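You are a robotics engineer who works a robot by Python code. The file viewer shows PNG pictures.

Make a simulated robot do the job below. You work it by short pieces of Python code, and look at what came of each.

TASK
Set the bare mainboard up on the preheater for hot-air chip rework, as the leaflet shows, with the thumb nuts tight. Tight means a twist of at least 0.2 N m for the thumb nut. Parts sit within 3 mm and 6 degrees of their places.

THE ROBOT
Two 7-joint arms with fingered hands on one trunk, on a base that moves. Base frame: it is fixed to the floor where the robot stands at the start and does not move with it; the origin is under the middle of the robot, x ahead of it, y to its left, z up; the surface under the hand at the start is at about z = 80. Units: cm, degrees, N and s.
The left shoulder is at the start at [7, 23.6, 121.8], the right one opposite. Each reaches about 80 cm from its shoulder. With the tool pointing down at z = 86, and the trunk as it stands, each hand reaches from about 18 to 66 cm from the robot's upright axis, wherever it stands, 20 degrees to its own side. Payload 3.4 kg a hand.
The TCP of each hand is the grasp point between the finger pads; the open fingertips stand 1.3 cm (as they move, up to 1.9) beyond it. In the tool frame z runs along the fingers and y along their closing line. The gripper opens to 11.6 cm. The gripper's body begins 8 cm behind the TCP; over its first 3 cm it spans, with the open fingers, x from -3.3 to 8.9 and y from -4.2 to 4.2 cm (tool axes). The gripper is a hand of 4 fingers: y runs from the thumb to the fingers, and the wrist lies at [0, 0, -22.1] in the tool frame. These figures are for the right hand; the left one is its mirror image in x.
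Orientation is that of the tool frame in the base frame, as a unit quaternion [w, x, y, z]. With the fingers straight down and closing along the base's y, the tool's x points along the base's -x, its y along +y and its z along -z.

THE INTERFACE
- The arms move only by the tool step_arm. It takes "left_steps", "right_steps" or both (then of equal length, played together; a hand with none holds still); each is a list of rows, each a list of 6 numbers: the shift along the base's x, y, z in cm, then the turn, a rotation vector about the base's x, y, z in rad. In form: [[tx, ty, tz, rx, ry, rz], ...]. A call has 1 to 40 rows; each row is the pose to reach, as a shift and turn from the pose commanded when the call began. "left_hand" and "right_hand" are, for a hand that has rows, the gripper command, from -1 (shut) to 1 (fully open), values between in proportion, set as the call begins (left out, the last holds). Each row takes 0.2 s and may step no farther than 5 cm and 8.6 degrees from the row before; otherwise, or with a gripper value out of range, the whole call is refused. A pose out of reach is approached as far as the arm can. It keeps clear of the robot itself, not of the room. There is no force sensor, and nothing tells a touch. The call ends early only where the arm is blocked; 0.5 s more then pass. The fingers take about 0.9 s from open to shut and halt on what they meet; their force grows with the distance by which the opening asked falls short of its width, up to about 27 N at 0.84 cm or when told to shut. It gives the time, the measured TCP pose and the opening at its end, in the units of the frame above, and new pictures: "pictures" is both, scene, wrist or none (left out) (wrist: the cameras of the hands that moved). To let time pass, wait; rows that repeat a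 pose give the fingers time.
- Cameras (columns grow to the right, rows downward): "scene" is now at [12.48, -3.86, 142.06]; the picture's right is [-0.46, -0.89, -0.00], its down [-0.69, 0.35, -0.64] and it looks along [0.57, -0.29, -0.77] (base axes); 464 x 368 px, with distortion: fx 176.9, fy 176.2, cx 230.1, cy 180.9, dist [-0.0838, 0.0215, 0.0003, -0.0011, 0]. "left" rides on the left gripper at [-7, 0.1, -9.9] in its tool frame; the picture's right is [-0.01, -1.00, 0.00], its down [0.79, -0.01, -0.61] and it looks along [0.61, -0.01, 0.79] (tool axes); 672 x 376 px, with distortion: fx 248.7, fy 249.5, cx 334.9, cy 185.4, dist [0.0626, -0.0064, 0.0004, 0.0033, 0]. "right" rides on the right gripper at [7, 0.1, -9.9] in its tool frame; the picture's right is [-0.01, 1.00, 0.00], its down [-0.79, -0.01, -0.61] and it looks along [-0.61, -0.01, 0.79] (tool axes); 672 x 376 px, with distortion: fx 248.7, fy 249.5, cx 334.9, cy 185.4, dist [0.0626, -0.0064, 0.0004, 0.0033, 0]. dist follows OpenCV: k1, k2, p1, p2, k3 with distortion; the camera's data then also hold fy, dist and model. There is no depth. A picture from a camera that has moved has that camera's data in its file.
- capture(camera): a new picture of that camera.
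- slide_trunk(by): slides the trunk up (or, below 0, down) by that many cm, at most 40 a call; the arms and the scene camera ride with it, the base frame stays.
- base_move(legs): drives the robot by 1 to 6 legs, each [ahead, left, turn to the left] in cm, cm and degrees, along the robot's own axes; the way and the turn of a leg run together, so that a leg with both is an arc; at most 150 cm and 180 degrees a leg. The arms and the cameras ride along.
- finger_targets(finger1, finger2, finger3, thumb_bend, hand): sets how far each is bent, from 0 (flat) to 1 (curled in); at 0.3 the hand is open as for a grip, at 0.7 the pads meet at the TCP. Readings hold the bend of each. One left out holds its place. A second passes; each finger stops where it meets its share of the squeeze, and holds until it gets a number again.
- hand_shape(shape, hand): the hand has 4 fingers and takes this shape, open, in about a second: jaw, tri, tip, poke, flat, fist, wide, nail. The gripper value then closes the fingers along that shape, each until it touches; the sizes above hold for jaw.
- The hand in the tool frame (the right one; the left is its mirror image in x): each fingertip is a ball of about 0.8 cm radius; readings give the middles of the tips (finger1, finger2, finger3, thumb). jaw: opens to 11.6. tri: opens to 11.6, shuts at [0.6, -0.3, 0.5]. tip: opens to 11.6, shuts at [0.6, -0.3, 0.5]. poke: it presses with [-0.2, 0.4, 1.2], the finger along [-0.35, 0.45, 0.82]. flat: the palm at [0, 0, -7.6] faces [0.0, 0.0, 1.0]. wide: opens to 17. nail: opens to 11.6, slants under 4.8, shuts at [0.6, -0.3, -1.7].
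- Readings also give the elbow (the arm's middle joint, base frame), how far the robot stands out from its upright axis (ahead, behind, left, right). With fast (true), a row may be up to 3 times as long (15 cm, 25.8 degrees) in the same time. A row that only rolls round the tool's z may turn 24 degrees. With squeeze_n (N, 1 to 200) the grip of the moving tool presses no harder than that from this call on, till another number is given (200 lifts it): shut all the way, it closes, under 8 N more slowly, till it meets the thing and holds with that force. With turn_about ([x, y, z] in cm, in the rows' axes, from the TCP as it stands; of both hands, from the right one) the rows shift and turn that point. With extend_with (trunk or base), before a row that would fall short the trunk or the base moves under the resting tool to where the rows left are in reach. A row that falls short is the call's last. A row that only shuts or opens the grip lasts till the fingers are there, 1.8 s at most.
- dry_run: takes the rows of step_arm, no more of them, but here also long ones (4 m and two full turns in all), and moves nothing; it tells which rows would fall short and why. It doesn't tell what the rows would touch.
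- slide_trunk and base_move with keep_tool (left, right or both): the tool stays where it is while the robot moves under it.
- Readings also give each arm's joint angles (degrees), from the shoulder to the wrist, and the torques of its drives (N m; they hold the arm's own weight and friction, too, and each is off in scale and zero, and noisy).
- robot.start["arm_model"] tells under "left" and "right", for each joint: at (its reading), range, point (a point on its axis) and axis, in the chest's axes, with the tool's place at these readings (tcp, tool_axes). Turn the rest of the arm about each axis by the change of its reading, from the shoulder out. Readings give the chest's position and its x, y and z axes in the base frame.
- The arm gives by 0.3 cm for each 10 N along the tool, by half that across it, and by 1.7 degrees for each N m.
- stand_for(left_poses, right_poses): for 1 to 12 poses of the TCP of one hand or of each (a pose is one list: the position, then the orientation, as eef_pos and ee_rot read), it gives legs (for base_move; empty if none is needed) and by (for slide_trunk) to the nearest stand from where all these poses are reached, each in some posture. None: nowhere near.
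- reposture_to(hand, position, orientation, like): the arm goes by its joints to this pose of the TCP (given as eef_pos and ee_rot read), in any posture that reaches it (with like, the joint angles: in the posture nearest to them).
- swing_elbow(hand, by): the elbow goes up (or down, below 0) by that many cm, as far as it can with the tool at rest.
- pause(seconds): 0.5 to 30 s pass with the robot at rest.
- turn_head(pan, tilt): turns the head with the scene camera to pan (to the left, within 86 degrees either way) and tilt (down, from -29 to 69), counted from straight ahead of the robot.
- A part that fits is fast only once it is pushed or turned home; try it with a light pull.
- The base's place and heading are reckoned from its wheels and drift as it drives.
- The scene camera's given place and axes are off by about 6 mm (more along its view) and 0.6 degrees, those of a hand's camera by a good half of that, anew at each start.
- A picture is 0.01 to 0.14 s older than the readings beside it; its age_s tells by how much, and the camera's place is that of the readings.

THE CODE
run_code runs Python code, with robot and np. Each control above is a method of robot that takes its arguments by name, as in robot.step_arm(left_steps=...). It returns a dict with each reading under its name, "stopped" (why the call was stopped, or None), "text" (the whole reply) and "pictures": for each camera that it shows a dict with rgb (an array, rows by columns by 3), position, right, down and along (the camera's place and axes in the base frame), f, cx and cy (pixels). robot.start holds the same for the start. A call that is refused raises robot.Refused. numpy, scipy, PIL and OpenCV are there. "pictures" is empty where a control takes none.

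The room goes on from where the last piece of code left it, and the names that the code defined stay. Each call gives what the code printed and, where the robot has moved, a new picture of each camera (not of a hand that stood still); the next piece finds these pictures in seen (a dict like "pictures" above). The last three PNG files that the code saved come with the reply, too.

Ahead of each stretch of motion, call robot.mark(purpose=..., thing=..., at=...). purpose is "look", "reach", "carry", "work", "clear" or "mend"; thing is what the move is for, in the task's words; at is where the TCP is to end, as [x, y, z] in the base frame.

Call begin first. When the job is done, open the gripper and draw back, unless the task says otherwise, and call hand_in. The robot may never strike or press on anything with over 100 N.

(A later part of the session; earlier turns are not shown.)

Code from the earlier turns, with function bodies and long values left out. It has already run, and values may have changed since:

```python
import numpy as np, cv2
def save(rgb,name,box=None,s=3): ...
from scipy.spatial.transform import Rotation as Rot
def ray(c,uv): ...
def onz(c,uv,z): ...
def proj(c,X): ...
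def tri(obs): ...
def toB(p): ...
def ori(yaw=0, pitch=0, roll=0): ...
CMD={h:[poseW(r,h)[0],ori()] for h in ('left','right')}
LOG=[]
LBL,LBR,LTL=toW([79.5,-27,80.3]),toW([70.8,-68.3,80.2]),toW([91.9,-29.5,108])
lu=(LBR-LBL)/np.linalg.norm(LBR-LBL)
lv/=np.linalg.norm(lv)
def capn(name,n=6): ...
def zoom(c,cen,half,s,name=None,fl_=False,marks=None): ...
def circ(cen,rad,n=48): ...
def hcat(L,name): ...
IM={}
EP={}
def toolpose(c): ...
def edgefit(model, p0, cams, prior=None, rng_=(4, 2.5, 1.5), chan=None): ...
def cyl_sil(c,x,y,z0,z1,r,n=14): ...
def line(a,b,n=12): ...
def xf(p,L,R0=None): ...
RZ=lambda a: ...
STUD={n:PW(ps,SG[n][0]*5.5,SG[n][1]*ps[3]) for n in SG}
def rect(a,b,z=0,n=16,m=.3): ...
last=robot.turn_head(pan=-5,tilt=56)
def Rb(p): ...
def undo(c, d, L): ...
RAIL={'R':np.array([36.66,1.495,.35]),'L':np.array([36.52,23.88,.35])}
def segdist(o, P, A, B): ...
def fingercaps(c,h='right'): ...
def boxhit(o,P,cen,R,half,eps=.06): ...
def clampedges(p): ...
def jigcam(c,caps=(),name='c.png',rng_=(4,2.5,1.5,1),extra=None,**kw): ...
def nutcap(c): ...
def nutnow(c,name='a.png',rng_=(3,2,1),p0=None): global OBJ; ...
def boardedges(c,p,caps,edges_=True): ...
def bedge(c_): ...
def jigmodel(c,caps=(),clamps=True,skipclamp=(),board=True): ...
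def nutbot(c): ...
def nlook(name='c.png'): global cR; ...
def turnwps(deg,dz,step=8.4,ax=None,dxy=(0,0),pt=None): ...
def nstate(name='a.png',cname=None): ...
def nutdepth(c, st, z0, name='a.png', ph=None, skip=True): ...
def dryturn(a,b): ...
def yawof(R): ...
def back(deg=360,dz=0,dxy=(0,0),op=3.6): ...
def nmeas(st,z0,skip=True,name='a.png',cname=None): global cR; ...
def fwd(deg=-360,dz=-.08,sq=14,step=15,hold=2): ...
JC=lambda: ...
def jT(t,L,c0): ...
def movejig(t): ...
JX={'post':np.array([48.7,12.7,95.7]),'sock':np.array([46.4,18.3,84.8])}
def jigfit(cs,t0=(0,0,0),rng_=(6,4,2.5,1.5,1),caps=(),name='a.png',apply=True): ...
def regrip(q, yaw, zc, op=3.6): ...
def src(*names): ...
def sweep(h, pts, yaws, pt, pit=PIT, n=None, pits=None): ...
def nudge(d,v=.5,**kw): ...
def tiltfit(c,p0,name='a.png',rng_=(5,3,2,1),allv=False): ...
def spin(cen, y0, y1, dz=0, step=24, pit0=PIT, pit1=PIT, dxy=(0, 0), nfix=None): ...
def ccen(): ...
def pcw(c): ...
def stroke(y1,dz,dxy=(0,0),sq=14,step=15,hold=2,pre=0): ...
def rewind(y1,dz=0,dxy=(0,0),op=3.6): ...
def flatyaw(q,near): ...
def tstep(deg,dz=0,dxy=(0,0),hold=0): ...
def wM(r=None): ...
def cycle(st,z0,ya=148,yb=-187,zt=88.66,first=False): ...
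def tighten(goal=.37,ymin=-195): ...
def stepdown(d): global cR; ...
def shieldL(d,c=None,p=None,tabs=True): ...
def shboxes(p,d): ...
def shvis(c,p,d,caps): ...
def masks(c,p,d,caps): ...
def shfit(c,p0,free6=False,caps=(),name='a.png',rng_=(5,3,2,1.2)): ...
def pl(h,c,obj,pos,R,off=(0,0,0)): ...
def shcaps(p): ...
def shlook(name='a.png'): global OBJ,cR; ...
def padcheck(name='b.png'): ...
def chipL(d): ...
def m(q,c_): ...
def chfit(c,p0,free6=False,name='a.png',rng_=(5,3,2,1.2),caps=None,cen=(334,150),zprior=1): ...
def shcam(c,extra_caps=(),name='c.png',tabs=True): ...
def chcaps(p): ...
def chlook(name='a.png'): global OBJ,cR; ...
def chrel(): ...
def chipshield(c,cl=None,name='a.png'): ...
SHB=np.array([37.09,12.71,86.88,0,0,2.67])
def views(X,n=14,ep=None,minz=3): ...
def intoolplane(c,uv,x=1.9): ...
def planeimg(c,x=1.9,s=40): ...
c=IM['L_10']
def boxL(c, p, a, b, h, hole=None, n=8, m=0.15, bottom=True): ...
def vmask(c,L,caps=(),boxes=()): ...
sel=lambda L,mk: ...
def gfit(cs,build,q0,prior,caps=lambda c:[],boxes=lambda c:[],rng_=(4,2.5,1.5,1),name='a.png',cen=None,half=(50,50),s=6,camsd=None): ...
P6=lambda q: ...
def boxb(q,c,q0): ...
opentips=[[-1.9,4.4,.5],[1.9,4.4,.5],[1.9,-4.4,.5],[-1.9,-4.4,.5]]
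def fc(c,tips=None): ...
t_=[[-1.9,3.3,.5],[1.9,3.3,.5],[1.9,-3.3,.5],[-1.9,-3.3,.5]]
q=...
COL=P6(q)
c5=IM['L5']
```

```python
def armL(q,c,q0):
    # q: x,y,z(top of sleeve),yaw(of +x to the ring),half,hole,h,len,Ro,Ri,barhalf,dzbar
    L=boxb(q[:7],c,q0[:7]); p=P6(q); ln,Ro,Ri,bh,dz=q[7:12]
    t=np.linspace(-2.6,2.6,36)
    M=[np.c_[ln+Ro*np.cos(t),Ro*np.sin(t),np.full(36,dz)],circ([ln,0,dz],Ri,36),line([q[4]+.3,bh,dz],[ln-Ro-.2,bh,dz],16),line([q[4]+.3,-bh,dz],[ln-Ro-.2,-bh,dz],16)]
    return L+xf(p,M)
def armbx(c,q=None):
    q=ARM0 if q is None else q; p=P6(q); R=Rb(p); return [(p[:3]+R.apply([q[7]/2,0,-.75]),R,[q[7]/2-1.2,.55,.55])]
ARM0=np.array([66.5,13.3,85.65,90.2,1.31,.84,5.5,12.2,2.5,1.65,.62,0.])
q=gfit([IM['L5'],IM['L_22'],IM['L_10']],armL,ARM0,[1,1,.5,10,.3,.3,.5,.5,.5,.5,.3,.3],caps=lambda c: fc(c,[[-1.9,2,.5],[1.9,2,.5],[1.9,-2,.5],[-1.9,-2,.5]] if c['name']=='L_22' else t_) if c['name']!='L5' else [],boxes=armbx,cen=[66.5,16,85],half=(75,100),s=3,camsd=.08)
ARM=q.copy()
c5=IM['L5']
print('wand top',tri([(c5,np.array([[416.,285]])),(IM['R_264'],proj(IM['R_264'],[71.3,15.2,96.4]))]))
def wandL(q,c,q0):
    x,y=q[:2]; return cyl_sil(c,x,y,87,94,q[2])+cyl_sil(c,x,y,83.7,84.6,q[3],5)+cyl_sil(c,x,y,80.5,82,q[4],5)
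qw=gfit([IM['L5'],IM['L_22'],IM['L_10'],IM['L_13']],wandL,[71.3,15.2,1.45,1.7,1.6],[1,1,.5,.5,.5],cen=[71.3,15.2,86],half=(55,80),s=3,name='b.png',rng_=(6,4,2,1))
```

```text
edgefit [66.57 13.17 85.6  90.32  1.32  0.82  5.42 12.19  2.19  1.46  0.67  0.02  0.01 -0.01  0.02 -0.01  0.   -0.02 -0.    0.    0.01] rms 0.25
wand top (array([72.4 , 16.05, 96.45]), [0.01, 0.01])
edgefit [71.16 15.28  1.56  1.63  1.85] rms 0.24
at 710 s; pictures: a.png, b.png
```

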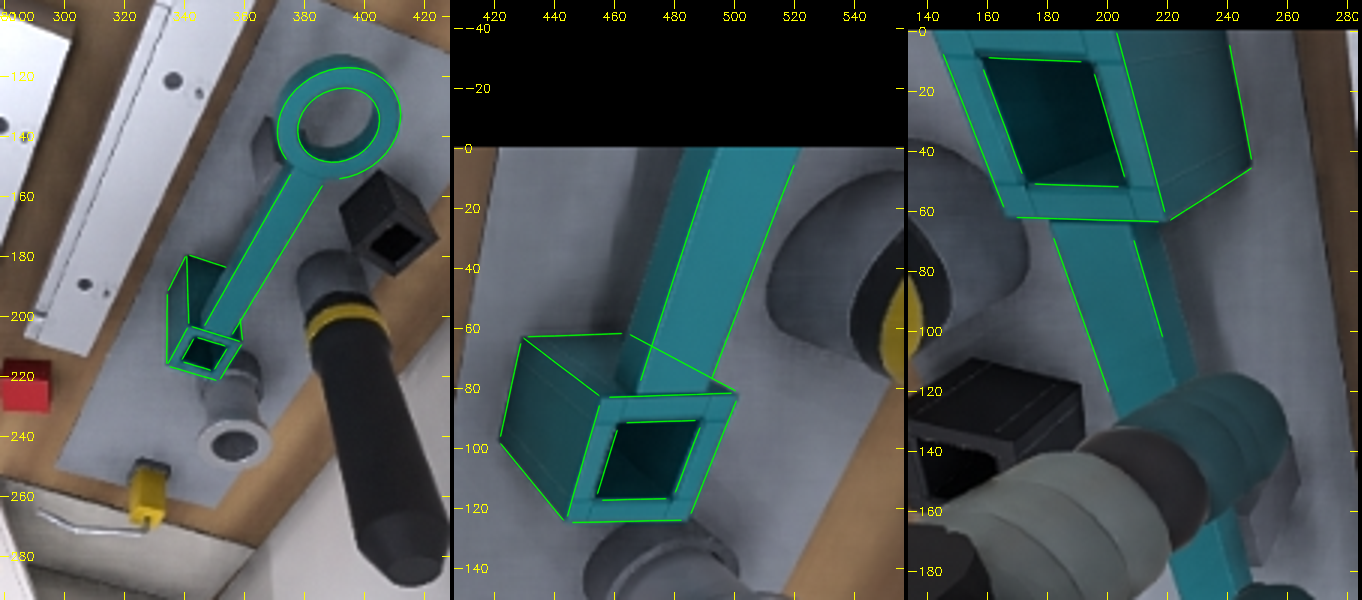

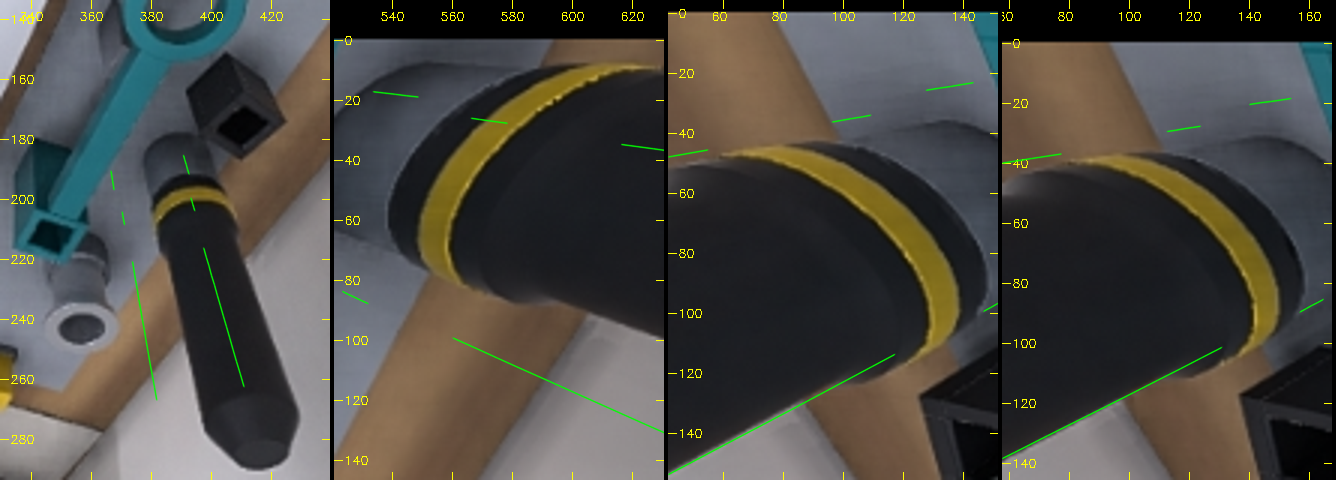

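```python
qw=gfit([IM['L5'],IM['L_22'],IM['L_10'],IM['L_13']],wandL,[72.4,16.05,1.35,1.6,1.55],[1,1,.5,.5,.5],cen=[72.3,16,86],half=(55,80),s=3,name='b.png',rng_=(6,4,2,1))
hcat([zoom(IM[n],proj(IM[n],[70.5,8.2,83.5])[0],(45,45),5)[::-1,::-1] for n in ('L_22','L_20','R_213')],'a.png')
hcat([zoom(IM[n],proj(IM[n],[68,-2,83])[0],(32,32),7) for n in ('R_264','R_216','L5')],'c.png')
```

```text
edgefit [72.52 15.91  1.56  1.68  1.69] rms 0.39
at 710 s; pictures: b.png, a.png, c.png
```

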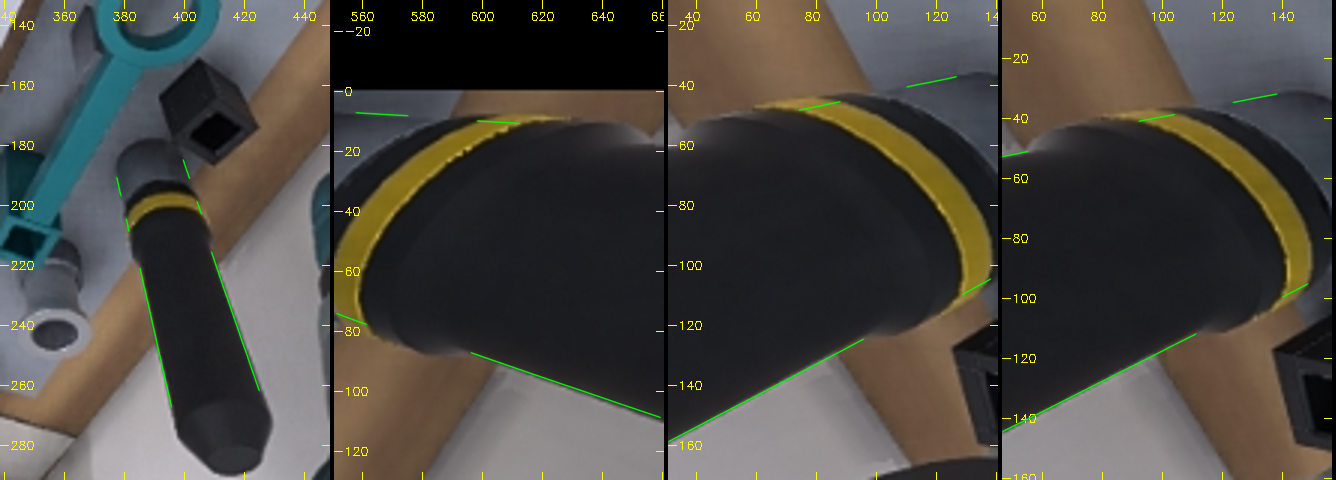

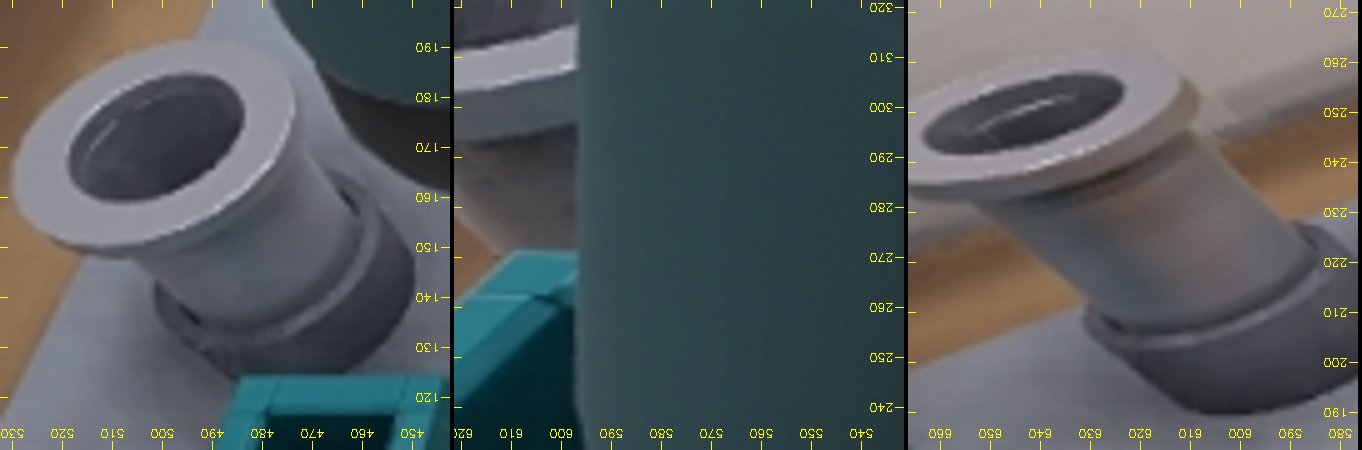

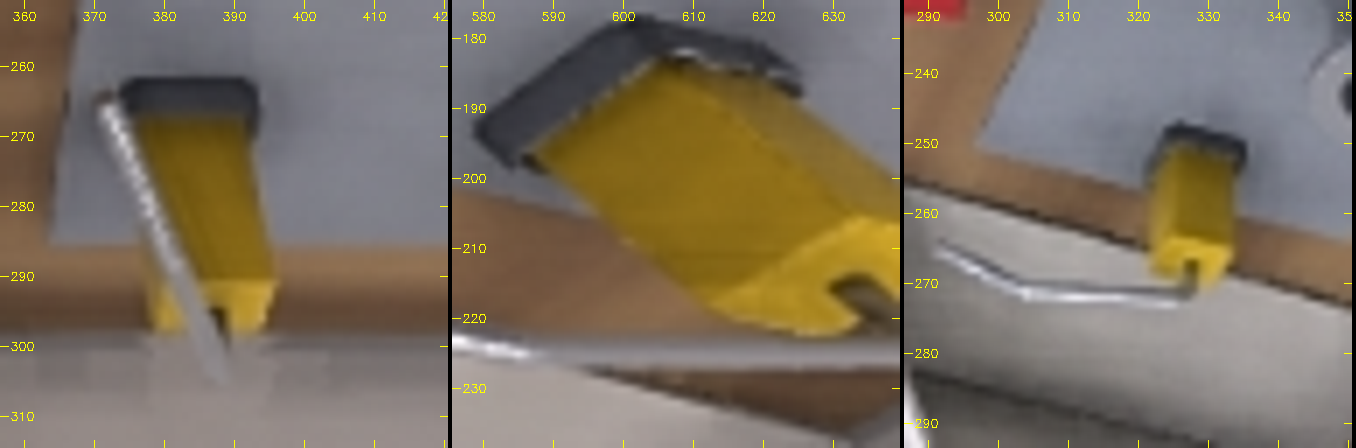

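```python
WAND=qw.copy()
A,B,C=IM['R_264'],IM['R_216'],IM['L5']
print('wire tip',tri([(A,np.array([[371.5,264.5]])),(C,np.array([[291,265]]))]))
print('wire top',tri([(A,np.array([[388.5,304.5]])),(C,np.array([[327.8,272.3]]))]))
print('wire root',tri([(A,np.array([[387.5,295]])),(C,np.array([[327.7,267.3]])),(B,np.array([[632,215.5]]))]))
print('wire bend',tri([(A,np.array([[379.5,285]])),(C,np.array([[303.5,271]])),(B,np.array([[586,225.5]]))]))
def probeb(q,c,q0):
    L0=boxL(c,P6(q0),q0[4],q0[5],q0[6],bottom=False,n=6); return xf(P6(q),[l*[q[4]/q0[4],q[5]/q0[5],1] for l in L0])
X=tri([(A,np.array([[387.5,295]])),(C,np.array([[327.7,267.3]])),(B,np.array([[632,215.5]]))])[0]
qp=gfit([A,B,C,IM['R_215'],IM['R_267']],probeb,[X[0],X[1],X[2],0,.75,.95,2.8],[1,1,.5,10,.3,.3,.01],cen=X-[0,0,1],half=(32,32),s=4,camsd=.1,rng_=(3,2,1.2))
def nozL(q,c,q0):
    x,y,z,Rf,Rb_,Rbody=q; return [circ([x,y,z],Rf,30),circ([x,y,z],Rb_,24)]+cyl_sil(c,x,y,82,83.6,Rbody,6)
qn=gfit([IM['L_22'],C,IM['R_213'],IM['R_271']],nozL,[70.6,8.2,85.55,1.8,1.15,1.38],[1,1,.5,.3,.3,.3],cen=[70.5,8.2,83.8],half=(42,42),s=4,name='b.png',camsd=.1,rng_=(5,3,2,1))
hcat([zoom(IM[n],proj(IM[n],[46.2,18.5,84.8])[0],(50,50),5) for n in ('L_113','L_10','L_91')],'c.png')
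```

```text
wire tip (array([63.44, -4.33, 83.25]), [0.02, 0.02])
wire top (array([69.71, -2.08, 84.53]), [0.02, 0.02])
wire root (array([69.65, -2.01, 83.58]), [0.03, 0.03, 0.04])
wire bend (array([65.7 , -3.39, 84.41]), [0.22, 0.1, 0.22])
edgefit [69.69 -1.99 83.43 -0.23  0.89  0.86  2.8  -0.01  0.05  0.   -0.03 -0.05 -0.03  0.05  0.03 -0.01  0.   -0.07  0.04 -0.01  0.04  0.  ] rms 0.36
edgefit [70.52  8.   85.57  1.89  1.16  1.4   0.01  0.06 -0.05 -0.03  0.01 -0.03  0.   -0.05 -0.02  0.02 -0.03  0.1 ] rms 0.26
at 710 s; pictures: a.png, b.png, c.png
```

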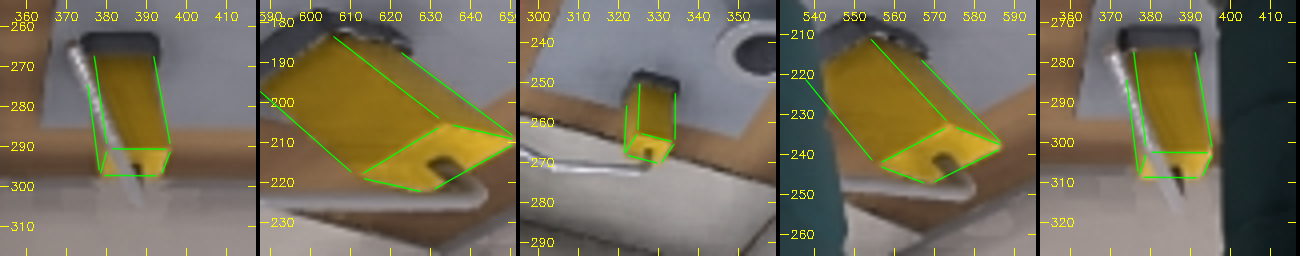

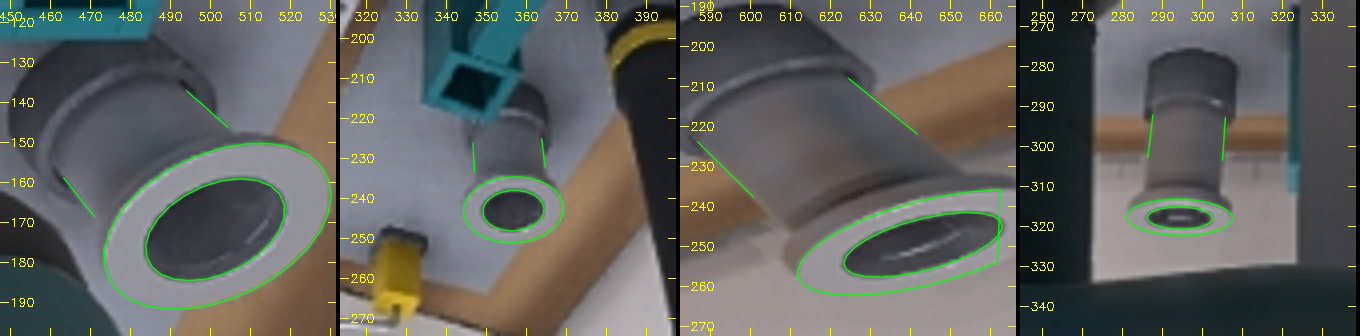

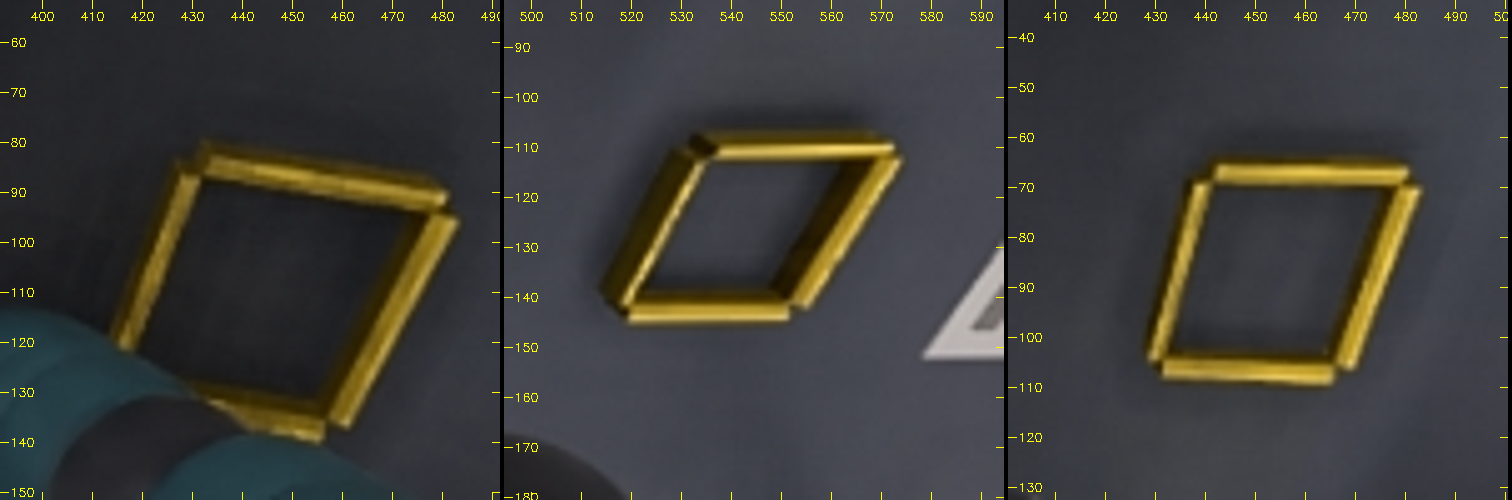

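```python
PRB=P6(qp); PRB[2]=83.5; NOZ=qn.copy()
print(LBL,lu,lv)
print({k:last[k] for k in last if k not in('text','pictures') and 'joint' not in k and 'finger' not in k})
c=IM['L_10']; f2=lambda *p: np.array([[671.5-(x+.5)/2+0,375.5-(y+.5)/2] for x,y in p])
print('red leaflet',onz(c,f2((684,217),(900,218)),80.05))
print('table back',onz(c,f2((1128,420),(1340,680)),80.0), onz(IM['L5'],f2((340,520),(148,745),(615,198)),80.0))
print('our leaflet',onz(IM['L5'],f2((790,243),(615,197)),80.05))
sc=robot.capture(camera='scene')['pictures']['scene']; save(sc['rgb'],'a.png',(130,100,390,280),5)
print([ (round(r['clock']),r['robot x, y, heading']) for r,_ in LOG[::25]])
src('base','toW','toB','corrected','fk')
```

```text
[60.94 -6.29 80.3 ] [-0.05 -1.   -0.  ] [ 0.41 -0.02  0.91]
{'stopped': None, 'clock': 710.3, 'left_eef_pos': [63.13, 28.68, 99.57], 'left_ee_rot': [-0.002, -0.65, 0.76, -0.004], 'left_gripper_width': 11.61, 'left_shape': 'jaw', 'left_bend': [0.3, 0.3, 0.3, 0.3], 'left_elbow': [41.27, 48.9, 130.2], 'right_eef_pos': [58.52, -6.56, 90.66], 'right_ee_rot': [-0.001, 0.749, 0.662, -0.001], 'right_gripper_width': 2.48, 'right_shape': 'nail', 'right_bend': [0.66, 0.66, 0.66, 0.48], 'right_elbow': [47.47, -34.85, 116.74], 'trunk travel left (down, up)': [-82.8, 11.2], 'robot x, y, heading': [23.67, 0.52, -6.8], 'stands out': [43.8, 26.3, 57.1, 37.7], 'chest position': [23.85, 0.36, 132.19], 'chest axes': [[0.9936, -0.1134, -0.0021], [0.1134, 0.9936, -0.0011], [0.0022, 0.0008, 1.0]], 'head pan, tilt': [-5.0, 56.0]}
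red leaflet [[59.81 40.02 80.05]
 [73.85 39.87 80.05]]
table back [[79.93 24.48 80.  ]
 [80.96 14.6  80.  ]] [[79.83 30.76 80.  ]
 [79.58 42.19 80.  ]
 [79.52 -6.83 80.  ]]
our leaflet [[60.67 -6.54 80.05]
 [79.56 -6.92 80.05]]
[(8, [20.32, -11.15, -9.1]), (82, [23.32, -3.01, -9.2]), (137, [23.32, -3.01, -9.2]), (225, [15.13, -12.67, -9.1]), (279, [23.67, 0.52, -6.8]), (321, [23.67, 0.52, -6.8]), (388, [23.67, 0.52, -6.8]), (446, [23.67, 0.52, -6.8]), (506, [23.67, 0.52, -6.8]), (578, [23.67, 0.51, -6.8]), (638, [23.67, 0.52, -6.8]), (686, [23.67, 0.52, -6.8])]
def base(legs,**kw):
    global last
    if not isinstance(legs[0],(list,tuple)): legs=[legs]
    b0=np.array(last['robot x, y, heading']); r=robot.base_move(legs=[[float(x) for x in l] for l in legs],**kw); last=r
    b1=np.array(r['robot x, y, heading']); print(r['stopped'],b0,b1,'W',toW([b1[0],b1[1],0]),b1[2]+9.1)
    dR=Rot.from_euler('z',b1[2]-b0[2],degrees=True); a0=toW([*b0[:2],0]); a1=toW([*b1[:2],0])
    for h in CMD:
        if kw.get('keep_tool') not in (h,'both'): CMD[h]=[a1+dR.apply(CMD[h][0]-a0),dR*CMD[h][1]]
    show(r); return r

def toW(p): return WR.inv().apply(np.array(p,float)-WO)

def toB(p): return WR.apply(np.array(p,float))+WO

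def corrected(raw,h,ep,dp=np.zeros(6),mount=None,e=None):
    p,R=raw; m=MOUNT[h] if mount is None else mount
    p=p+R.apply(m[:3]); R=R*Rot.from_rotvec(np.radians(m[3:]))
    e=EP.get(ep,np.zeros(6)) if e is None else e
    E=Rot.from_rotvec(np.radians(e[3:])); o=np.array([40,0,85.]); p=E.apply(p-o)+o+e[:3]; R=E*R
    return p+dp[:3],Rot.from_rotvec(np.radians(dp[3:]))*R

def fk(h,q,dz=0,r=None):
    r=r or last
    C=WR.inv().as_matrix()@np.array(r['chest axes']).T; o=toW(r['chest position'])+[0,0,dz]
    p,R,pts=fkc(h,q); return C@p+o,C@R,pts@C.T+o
at 710 s; pictures: a.png
```

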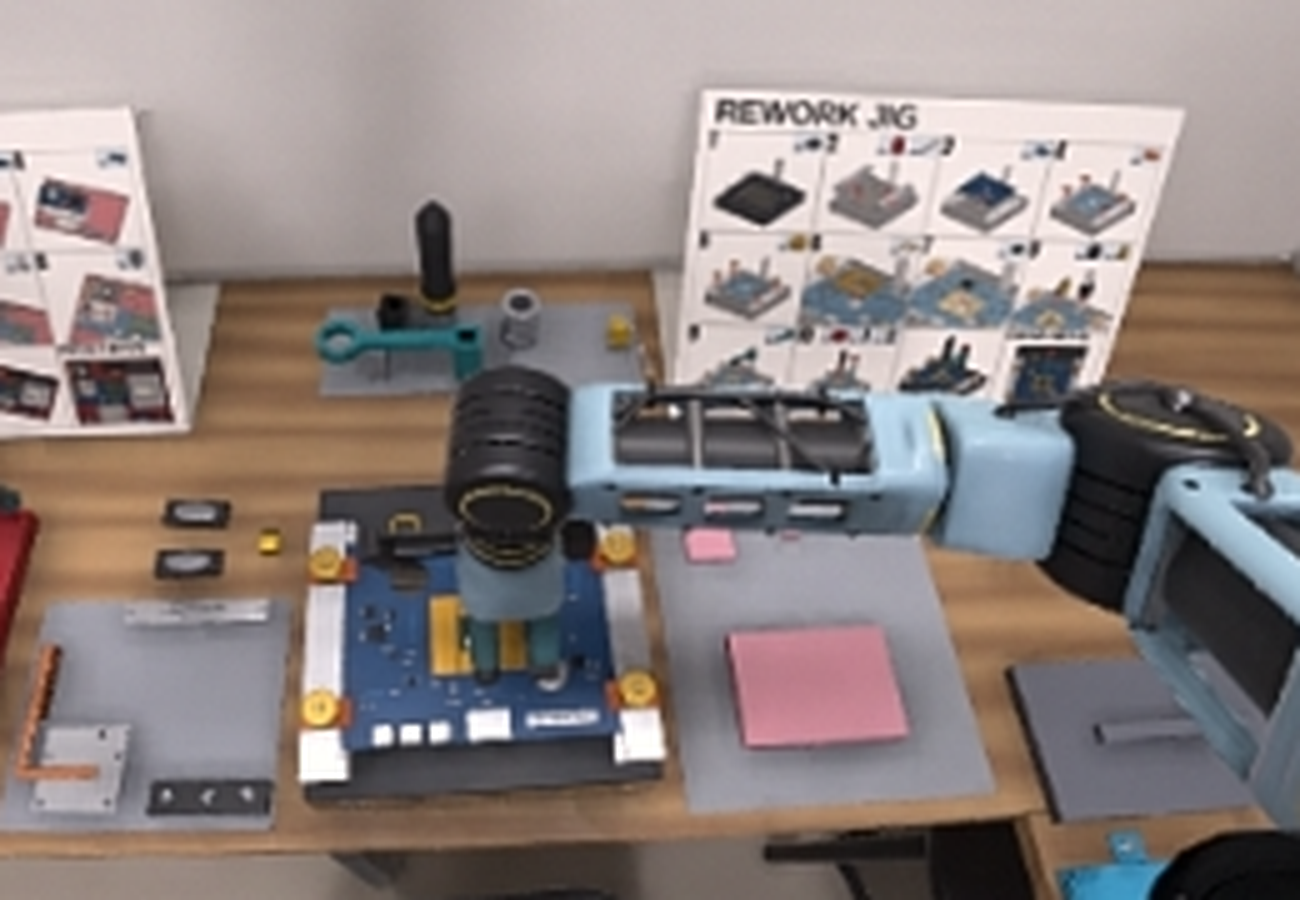

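```python
cS=capn('scene',10); print(cS['position'])
a=zoom(cS,(235,275),(110,45),6,'a.png')
g=np.clip((cS['rgb']/255.)**.55*255,0,255).astype(np.uint8); c2=dict(cS); c2['rgb']=g
mk=[]
for y in range(-40,50,10): mk.append((proj(cS,line([15,y,0],[55,y,0],10)),(0,255,0),'l'))
for x in range(20,60,10): mk.append((proj(cS,line([x,-40,0],[x,40,0],20)),(255,0,0),'l'))
zoom(c2,(235,275),(110,45),6,'b.png',marks=mk)
print(proj(cS,[[20,0,0],[30,0,0],[30,30,0],[30,-30,0]]))
```

```text
[ 14.19  11.87 151.63]
a.png origin 125 230 scale 6
b.png origin 125 230 scale 6
[[245.19 285.71]
 [244.14 271.51]
 [205.62 273.21]
 [281.96 269.2 ]]
at 710 s; pictures: a.png, b.png
```

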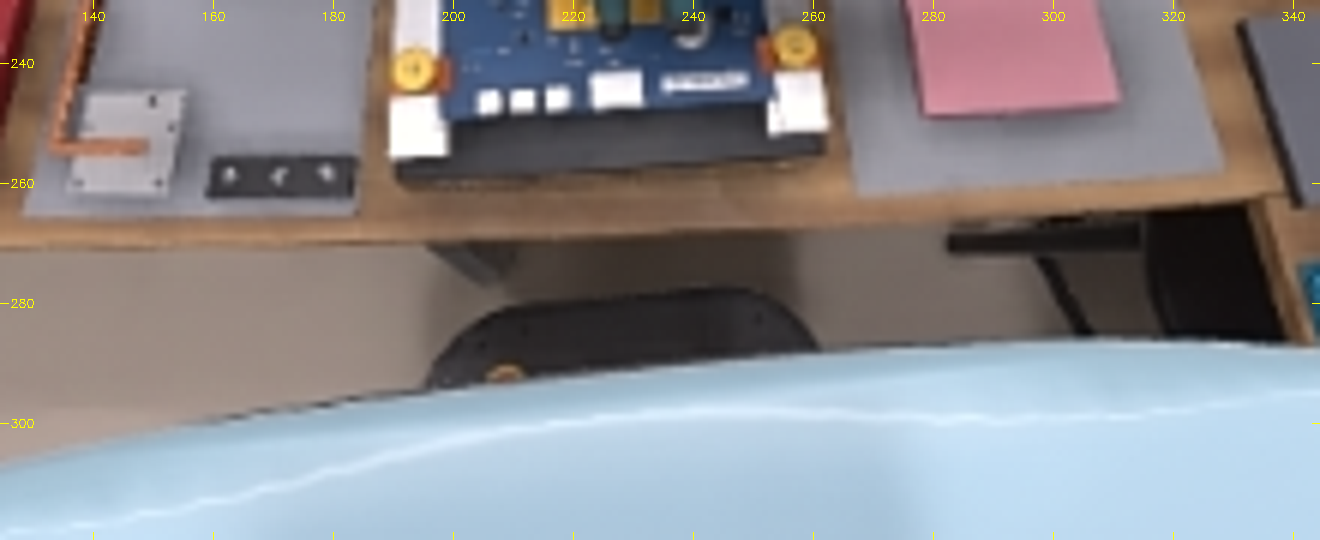

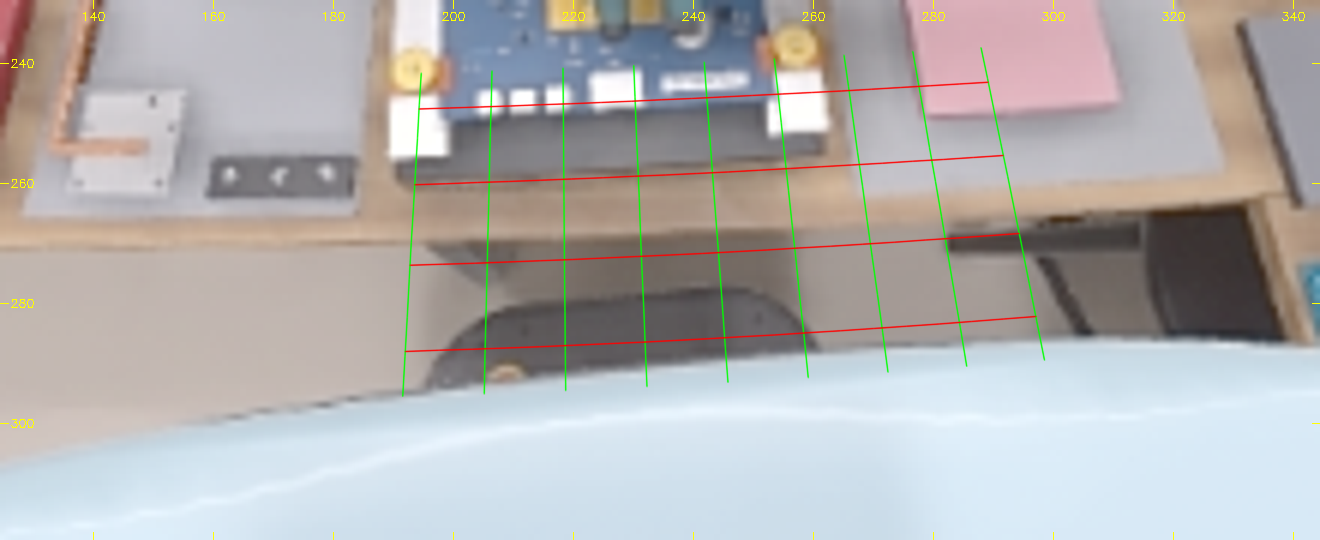

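```python
s0=robot.start['pictures']['scene']; g=np.clip((s0['rgb']/255.)**.6*255,0,255).astype(np.uint8)
d=dict(s0); d['rgb']=g; d.setdefault('dist',cS['dist']); d.setdefault('fy',cS.get('fy'))
mk=[]
for y in (-20,0,20): mk.append((proj(d,np.array([toB(p) for p in line([20,y,0],[60,y,0],10)])),(0,255,0),'l'))
for x in (30,40,50): mk.append((proj(d,np.array([toB(p) for p in line([x,-20,0],[x,25,0],10)])),(255,0,0),'l'))
zoom(d,(200,220),(130,80),5,'a.png',marks=mk)
c=IM['L_194']; print('column foot',onz(c,f2((915,540),(1000,545),(1020,575),(870,395)),24))
for nm in ('R_245','R_256'): 
    c=IM[nm]; 
c=IM['R_256']; save(c['rgb'],'b.png',None,2)
```

```text
a.png origin 70 140 scale 5
column foot [[ -4.26  19.91  24.  ]
 [-18.    20.1   24.  ]
 [-19.28  24.82  24.  ]
 [ -3.25 -10.41  24.  ]]
at 710 s; pictures: a.png, b.png
```

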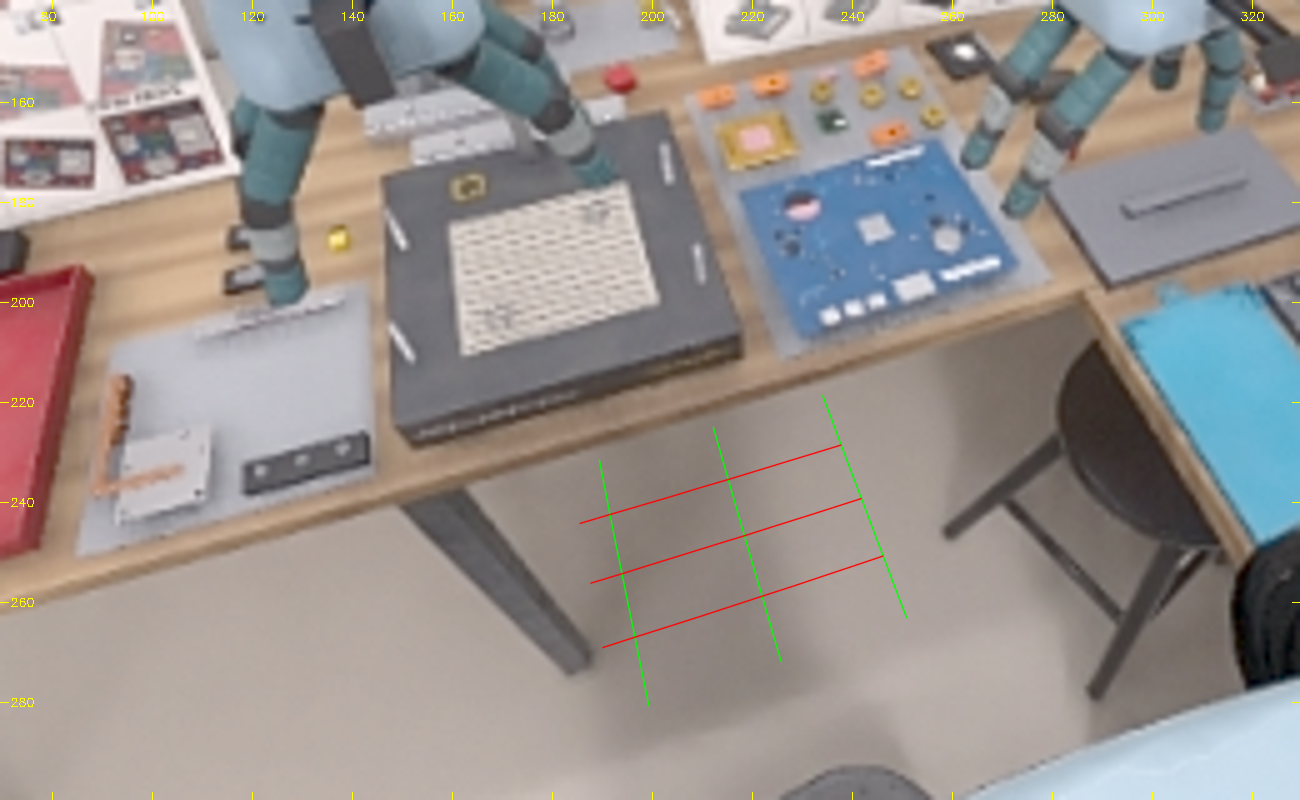

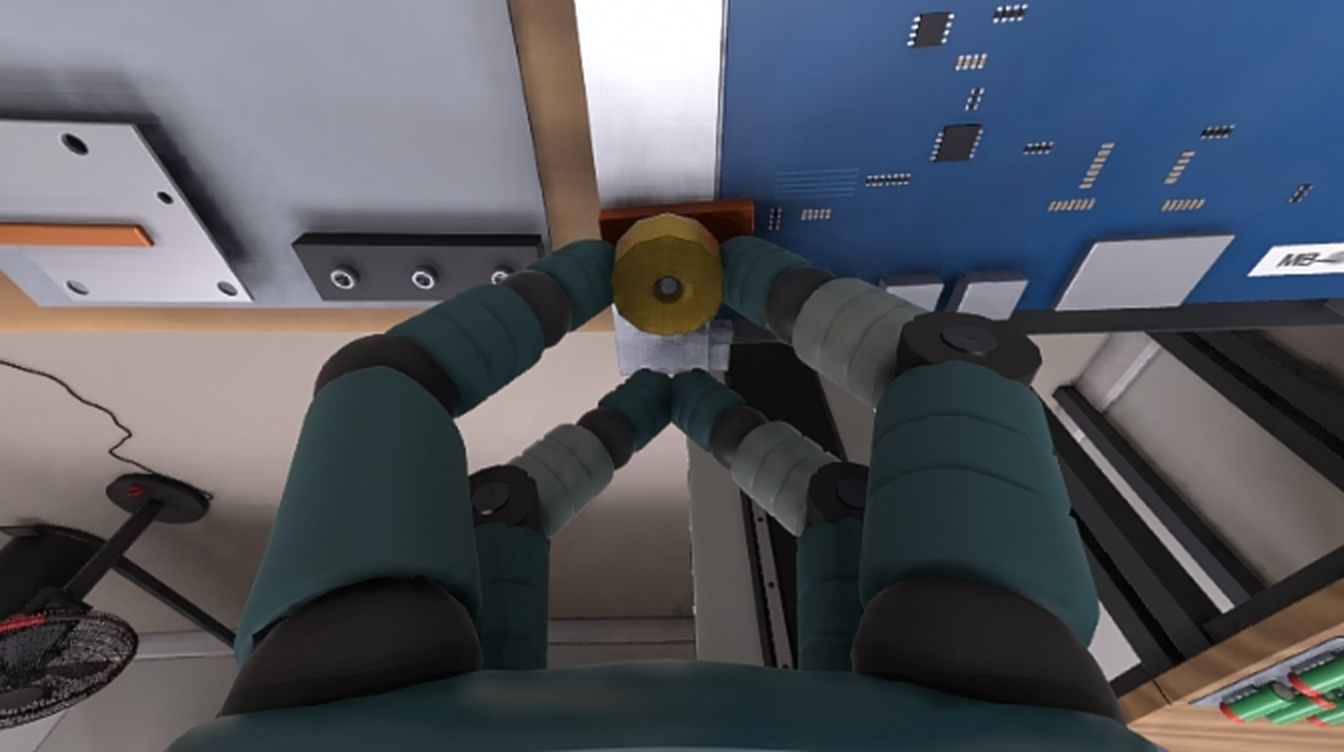

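```python
def fingerpts(t):
    dip=np.array([np.interp(t,[.6,2.55,4.4,6.6],[1.5,3.2,4.85,6.7]),np.interp(t,[.6,2.55,4.4],[-.7,-.85,-1.0])])
    pip=np.array([np.interp(t,[.6,2.55,4.4,6.6],[3.75,4.55,5.25,6.2]),np.interp(t,[.6,2.55,4.4],[-3.6,-4.1,-4.5])])
    return np.array([t,.47]),dip,pip,np.array([2.2,-8.5])
def handsph(tn,tf,hand='right',skip=None):
    # spheres (x,y,z,r,tag) in the right hand's tool frame; tn/tf: tips' half gap of the near (camera side) and far pair
    S_=[]
    for x,t,tag in ((1.9,tn,1),(-1.9,tf,2)):
        a,b,c,d=fingerpts(t)
        for s in (1,-1):
            S_.append([x,s*a[0],a[1],.8,tag+10]); S_.append([x,s*(a[0]+.1),a[1]+.75,.36,tag+10]); S_.append([x,s*b[0],b[1],.85,tag+10])
            for f in (.33,.66): q=b+(c-b)*f; S_.append([x,s*q[0],q[1],.98,tag])
            S_.append([x,s*c[0],c[1],1.3,tag])
            for f in (.3,.6,.9): q=c+(d-c)*f; S_.append([x,s*q[0],q[1],1.25,tag])
    for x in np.linspace(-2.2,2.2,4):
        for y in np.linspace(-3.1,3.1,5):
            for z in (-8.7,-10.5,-12): S_.append([x,y,z,1.15,3])
    for x in (4.5,6.2,7.9):
        for y in np.linspace(-3.2,3.2,5):
            for z in (-9.2,-11.2): S_.append([x,y,z,1.1,4])
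    for z,r in ((-14,4.2),(-16.5,4.3),(-19,4.6),(-22.1,5.8)): S_.append([0,0,z,r,5])
    S_=np.array(S_)
    if hand=='left': S_[:,0]*=-1
    return S_
def dbox(P,cen,R,half):
    q=np.abs(R.inv().apply(P-cen))-half; return np.linalg.norm(np.clip(q,0,None),axis=1)+np.minimum(q.max(1),0)
def dcap(P,A,B,r):
    A=np.array(A,float);B=np.array(B,float); t=np.clip((P-A)@(B-A)/((B-A)@(B-A)+1e-9),0,1); return np.linalg.norm(P-A-t[:,None]*(B-A),axis=1)-r
def dcyl(P,xy,z0,z1,r):
    a=np.linalg.norm(P[:,:2]-xy,axis=1)-r; b=np.abs(P[:,2]-(z0+z1)/2)-(z1-z0)/2; return np.hypot(np.clip(a,0,None),np.clip(b,0,None))+np.minimum(np.maximum(a,b),0)
I_=Rot.identity(); JY=2.2; RJ=RZ(JY); POST=JX['post'].copy(); SOCK=JX['sock'].copy()
def BX(cen,R,half): return lambda P: dbox(P,np.array(cen,float),R,np.array(half,float))
def CY(xy,z0,z1,r): return lambda P: dcyl(P,np.array(xy[:2],float),z0,z1,r)
def CP(A,B,r): return lambda P: dcap(P,A,B,r)
RL=Rot.from_matrix(np.c_[lu,lv,np.cross(lu,lv)])
WIRE=np.array([[0,0,0],[0,0,1.03],[-4.0,-1.45,.95],[-6.25,-2.32,-.25]])
def wireobs(p):
    W=p[:3]+Rb(p).apply(WIRE); return lambda P: np.min([dcap(P,W[i],W[i+1],.17) for i in range(3)],0)
def armobs(p):
    R=Rb(p); f=[BX(p[:3]+[0,0,-2.72],R,[1.32,1.32,2.72]),BX(p[:3]+R.apply([5.7,0,-.6]),R,[4.5,.67,.6]),CY(p[:3]+R.apply([12.19,0,0]),p[2]-1.2,p[2],2.2)]
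    return lambda P: np.min([g(P) for g in f],0)
OBS=dict(table=lambda P:P[:,2]-80.15, wall=lambda P:79.7-P[:,0],
  leafR=BX(LBL+lu*21+lv*15,RL,[21.1,15.2,.3]), leafL=BX(np.array([59.8,40,80.2])-lu*21+lv*15,RL,[21,15.2,.3]),
  heater=BX([39.3,12.87,82.2],RJ,[12.6,13.6,2.24]), board=BX([37.12,12.8,85.7],RJ,[8.05,10.2,1.3]),
  railR=BX(np.r_[RAIL['R'][:2],85.6],RJ,[9,1.5,1.5]), railL=BX(np.r_[RAIL['L'][:2],85.6],RJ,[9,1.5,1.5]),
  shield=BX(SHB[:3]+[0,0,.6],RJ,[1.6,3,.62]), post=BX([POST[0],POST[1],90],RJ,[.8,.8,5.7]),
  wand=CY(WAND,80,96.45,1.62), wandb=CY(WAND,80,85,1.75), noz=CY(NOZ,80,85.6,1.9), arm=armobs(P6(ARM)), cap=BX([60.3,3,80.8],RZ(15),[1.3,1.3,.75]),
  collar=BX(COL[:3]-[0,0,1.72],Rb(COL),[1.31,1.31,1.72]), probe=BX(PRB[:3]-[0,0,1.67],Rb(PRB),[.89,.89,1.67]), wire=wireobs(PRB))
for n in STUD: OBS['nut'+n]=CY(STUD[n],86.8,89,1.3); 
def clear(p,R,SP,obs,target=None,verbose=False):
    P=p+R.apply(SP[:,:3]); best=(9,None)
    for n,f in obs.items():
        d=f(P)-SP[:,3]
        if target and n==target[0]: d=np.where(SP[:,4]==target[1]+10,9,d)
        i=d.argmin()
        if verbose and d[i]<2: print('  ',n,round(d[i],2),SP[i,[0,1,2,4]].round(1))
        if d[i]<best[0]: best=(round(float(d[i]),2),n,int(SP[i,4]))
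    return best
def gpose(hand,pair,pt,R): 
    x=1.9 if pair==1 else -1.9
    return np.array(pt,float)-R.apply([x*(1 if hand=='right' else -1),0,.47])
def oriH(hand,yaw,pitch,roll=0):
    # yaw: heading of the far pair as seen from the near pair; pitch>0 raises the far pair
    return ori(yaw,pitch,roll) if hand=='right' else ori(yaw+180,-pitch,-roll)
print(RAIL, JX)
print(clear(CMD['right'][0]+[.3,0,.6],CMD['right'][1],handsph(2,2),OBS,verbose=True))
# collar
res=[]
obsP={k:v for k,v in OBS.items() if k not in('collar','probe','wire')}
for pair in (1,2):
  for k in range(4):
    for dy in (-20,-10,0,10,20):
      for pit in (-20,-10,-5,0,10,20,30,45):
        for roll in (-20,-10,0,10,20):
            R=oriH('right',COL[5]+90*k+dy,pit,roll); g=COL[:3]-[0,0,.5]; p=gpose('right',pair,g,R)
            t=1.31/np.cos(np.radians(dy))/np.cos(np.radians(roll))
            c1=clear(p,R,handsph(t+1.2,t+1.2),OBS,('collar',pair))
            if c1[0]<.3: continue
            c2=clear(p,R,handsph(t+.6,.6) if pair==1 else handsph(.6,t+.6),OBS,('collar',pair))
            res.append((min(c1[0],c2[0]),pair,round(COL[5]+90*k+dy),dy,pit,roll,c1,c2,(p+R.apply([0,0,-22.1])).round(1)))
res.sort(key=lambda x:-x[0])
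for r in [r for r in res if r[3]==0 and abs(r[5])<=10][:14]: print(r)
print()
for r in res[:8]: print(r)
```

```text
{'R': array([37.54,  1.52,  1.86]), 'L': array([36.61, 24.  ,  1.87])} {'post': array([49.19, 13.11, 95.7 ]), 'sock': array([46.73, 18.64, 84.8 ])}
   shield 0.96 [ 1.9 -2.1  1.2 11. ]
(0.96, 'shield', 11)
at 710 s; pictures: none, as the robot has not moved
```

```python
def colsearch(obs,depth=.4):
  res=[]
  for pair in (1,2):
    for k in range(4):
      for dy in (-20,-10,0,10,20):
        for pit in (-30,-20,-10,-5,0,10,20,30,45,60):
          for roll in (-20,-10,0,10,20):
            R=oriH('right',COL[5]+90*k+dy,pit,roll); g=COL[:3]-[0,0,depth]; p=gpose('right',pair,g,R)
            t=1.31/np.cos(np.radians(dy))/np.cos(np.radians(roll))
            c1=clear(p,R,handsph(t+1.15,t+1.15),obs,('collar',pair))
            if c1[0]<-.3: continue
            c2=clear(p,R,handsph(t+.6,.6) if pair==1 else handsph(.6,t+.6),obs,('collar',pair))
            res.append((min(c1[0],c2[0]),pair,round(COL[5]+90*k+dy),dy,pit,roll,c1,c2,(p+R.apply([0,0,-22.1])).round(1)))
  res.sort(key=lambda x:-x[0]); return res
res=colsearch(OBS)
for r in [r for r in res if r[3]==0 and abs(r[5])<=10][:10]: print(r)
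print()
for r in res[:10]: print(r)
R=oriH('right',COL[5]-90,0,0); p=gpose('right',2,COL[:3]-[0,0,.4],R); clear(p,R,handsph(2.46,2.46),OBS,('collar',2),True)
print('without the arm')
res=colsearch({k:v for k,v in OBS.items() if k!='arm'})
for r in [r for r in res if r[3]==0 and abs(r[5])<=10][:10]: print(r)
```

```text
(0.31, 2, 255, 0, 0, 0, (0.31, 'arm', 1), (0.53, 'wall', 4), array([ 73. ,  22.5, 105.7]))
(-0.06, 2, 255, 0, 10, 0, (-0.06, 'wall', 5), (-0.06, 'wall', 5), array([ 74. ,  26.3, 105.1]))
(-0.24, 2, 255, 0, -5, 0, (-0.24, 'wand', 5), (-0.24, 'wand', 5), array([ 72.5,  20.6, 105.8]))

(0.31, 2, 255, 0, 0, 0, (0.31, 'arm', 1), (0.53, 'wall', 4), array([ 73. ,  22.5, 105.7]))
(0.08, 2, 245, -10, 0, 10, (0.08, 'arm', 2), (0.09, 'arm', 2), array([ 69.7,  24. , 105.4]))
(0.01, 2, 245, -10, -5, 10, (0.02, 'arm', 2), (0.01, 'arm', 2), array([ 68.9,  22.2, 105.5]))
(-0.06, 2, 255, 0, 10, 0, (-0.06, 'wall', 5), (-0.06, 'wall', 5), array([ 74. ,  26.3, 105.1]))
(-0.09, 2, 245, -10, 10, 10, (-0.06, 'arm', 2), (-0.09, 'arm', 2), array([ 71.3,  27.5, 104.7]))
(-0.16, 2, 235, -20, -5, 10, (-0.16, 'wall', 4), (-0.16, 'wall', 4), array([ 69.2,  22.8, 105.5]))
(-0.24, 2, 255, 0, -5, 0, (-0.24, 'wand', 5), (-0.24, 'wand', 5), array([ 72.5,  20.6, 105.8]))
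(-0.29, 2, 265, 10, -5, 0, (-0.29, 'arm', 1), (-0.23, 'wand', 5), array([ 72.5,  20.6, 105.8]))
(-0.97, 1, 265, 10, 30, 0, (-0.02, 'wandb', 12), (-0.97, 'wand', 12), array([ 73.3,  30.3, 103.7]))
(-0.97, 1, 275, 20, 30, 0, (0.02, 'wandb', 12), (-0.97, 'wand', 12), array([ 71.6,  30.3, 103.7]))
   table 1.91 [ 1.9  2.6  1.2 11. ]
   wall 0.53 [ 7.9  3.2 -9.2  4. ]
   wand 0.92 [  0.   0. -14.   5.]
   arm 0.31 [ 1.9 -3.6 -1.9  1. ]
   collar 1.94 [ 1.9 -2.5  0.5 11. ]
without the arm
(1.4, 2, 255, 0, 0, 10, (1.4, 'wall', 1), (1.52, 'wand', 3), array([ 69.2,  23.5, 105.4]))
(0.83, 2, 255, 0, 10, 10, (0.83, 'table', 11), (1.15, 'table', 11), array([ 70.2,  27.2, 104.7]))
(0.53, 2, 255, 0, 0, 0, (0.53, 'wall', 4), (0.53, 'wall', 4), array([ 73. ,  22.5, 105.7]))
(0.42, 2, 255, 0, -5, 10, (0.42, 'wand', 3), (0.42, 'wand', 3), array([ 68.7,  21.6, 105.5]))
(0.24, 2, 255, 0, 20, 10, (0.24, 'table', 11), (0.55, 'table', 11), array([ 71.1,  30.7, 103.4]))
(-0.06, 2, 255, 0, 10, 0, (-0.06, 'wall', 5), (-0.06, 'wall', 5), array([ 74. ,  26.3, 105.1]))
(-0.07, 1, 165, 0, -20, 10, (-0.07, 'wandb', 11), (0.24, 'wandb', 11), array([ 64.4,  26.8, 103.4]))
(-0.07, 2, -15, 0, 20, -10, (-0.07, 'wandb', 12), (0.24, 'wandb', 12), array([ 64.4,  26.8, 103.4]))
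(-0.22, 2, -15, 0, 30, 0, (-0.22, 'wandb', 12), (0.04, 'wandb', 2), array([ 60. ,  23.9, 101.8]))
(-0.24, 2, 255, 0, -5, 0, (-0.24, 'wand', 5), (-0.24, 'wand', 5), array([ 72.5,  20.6, 105.8]))
at 710 s; pictures: none, as the robot has not moved
```

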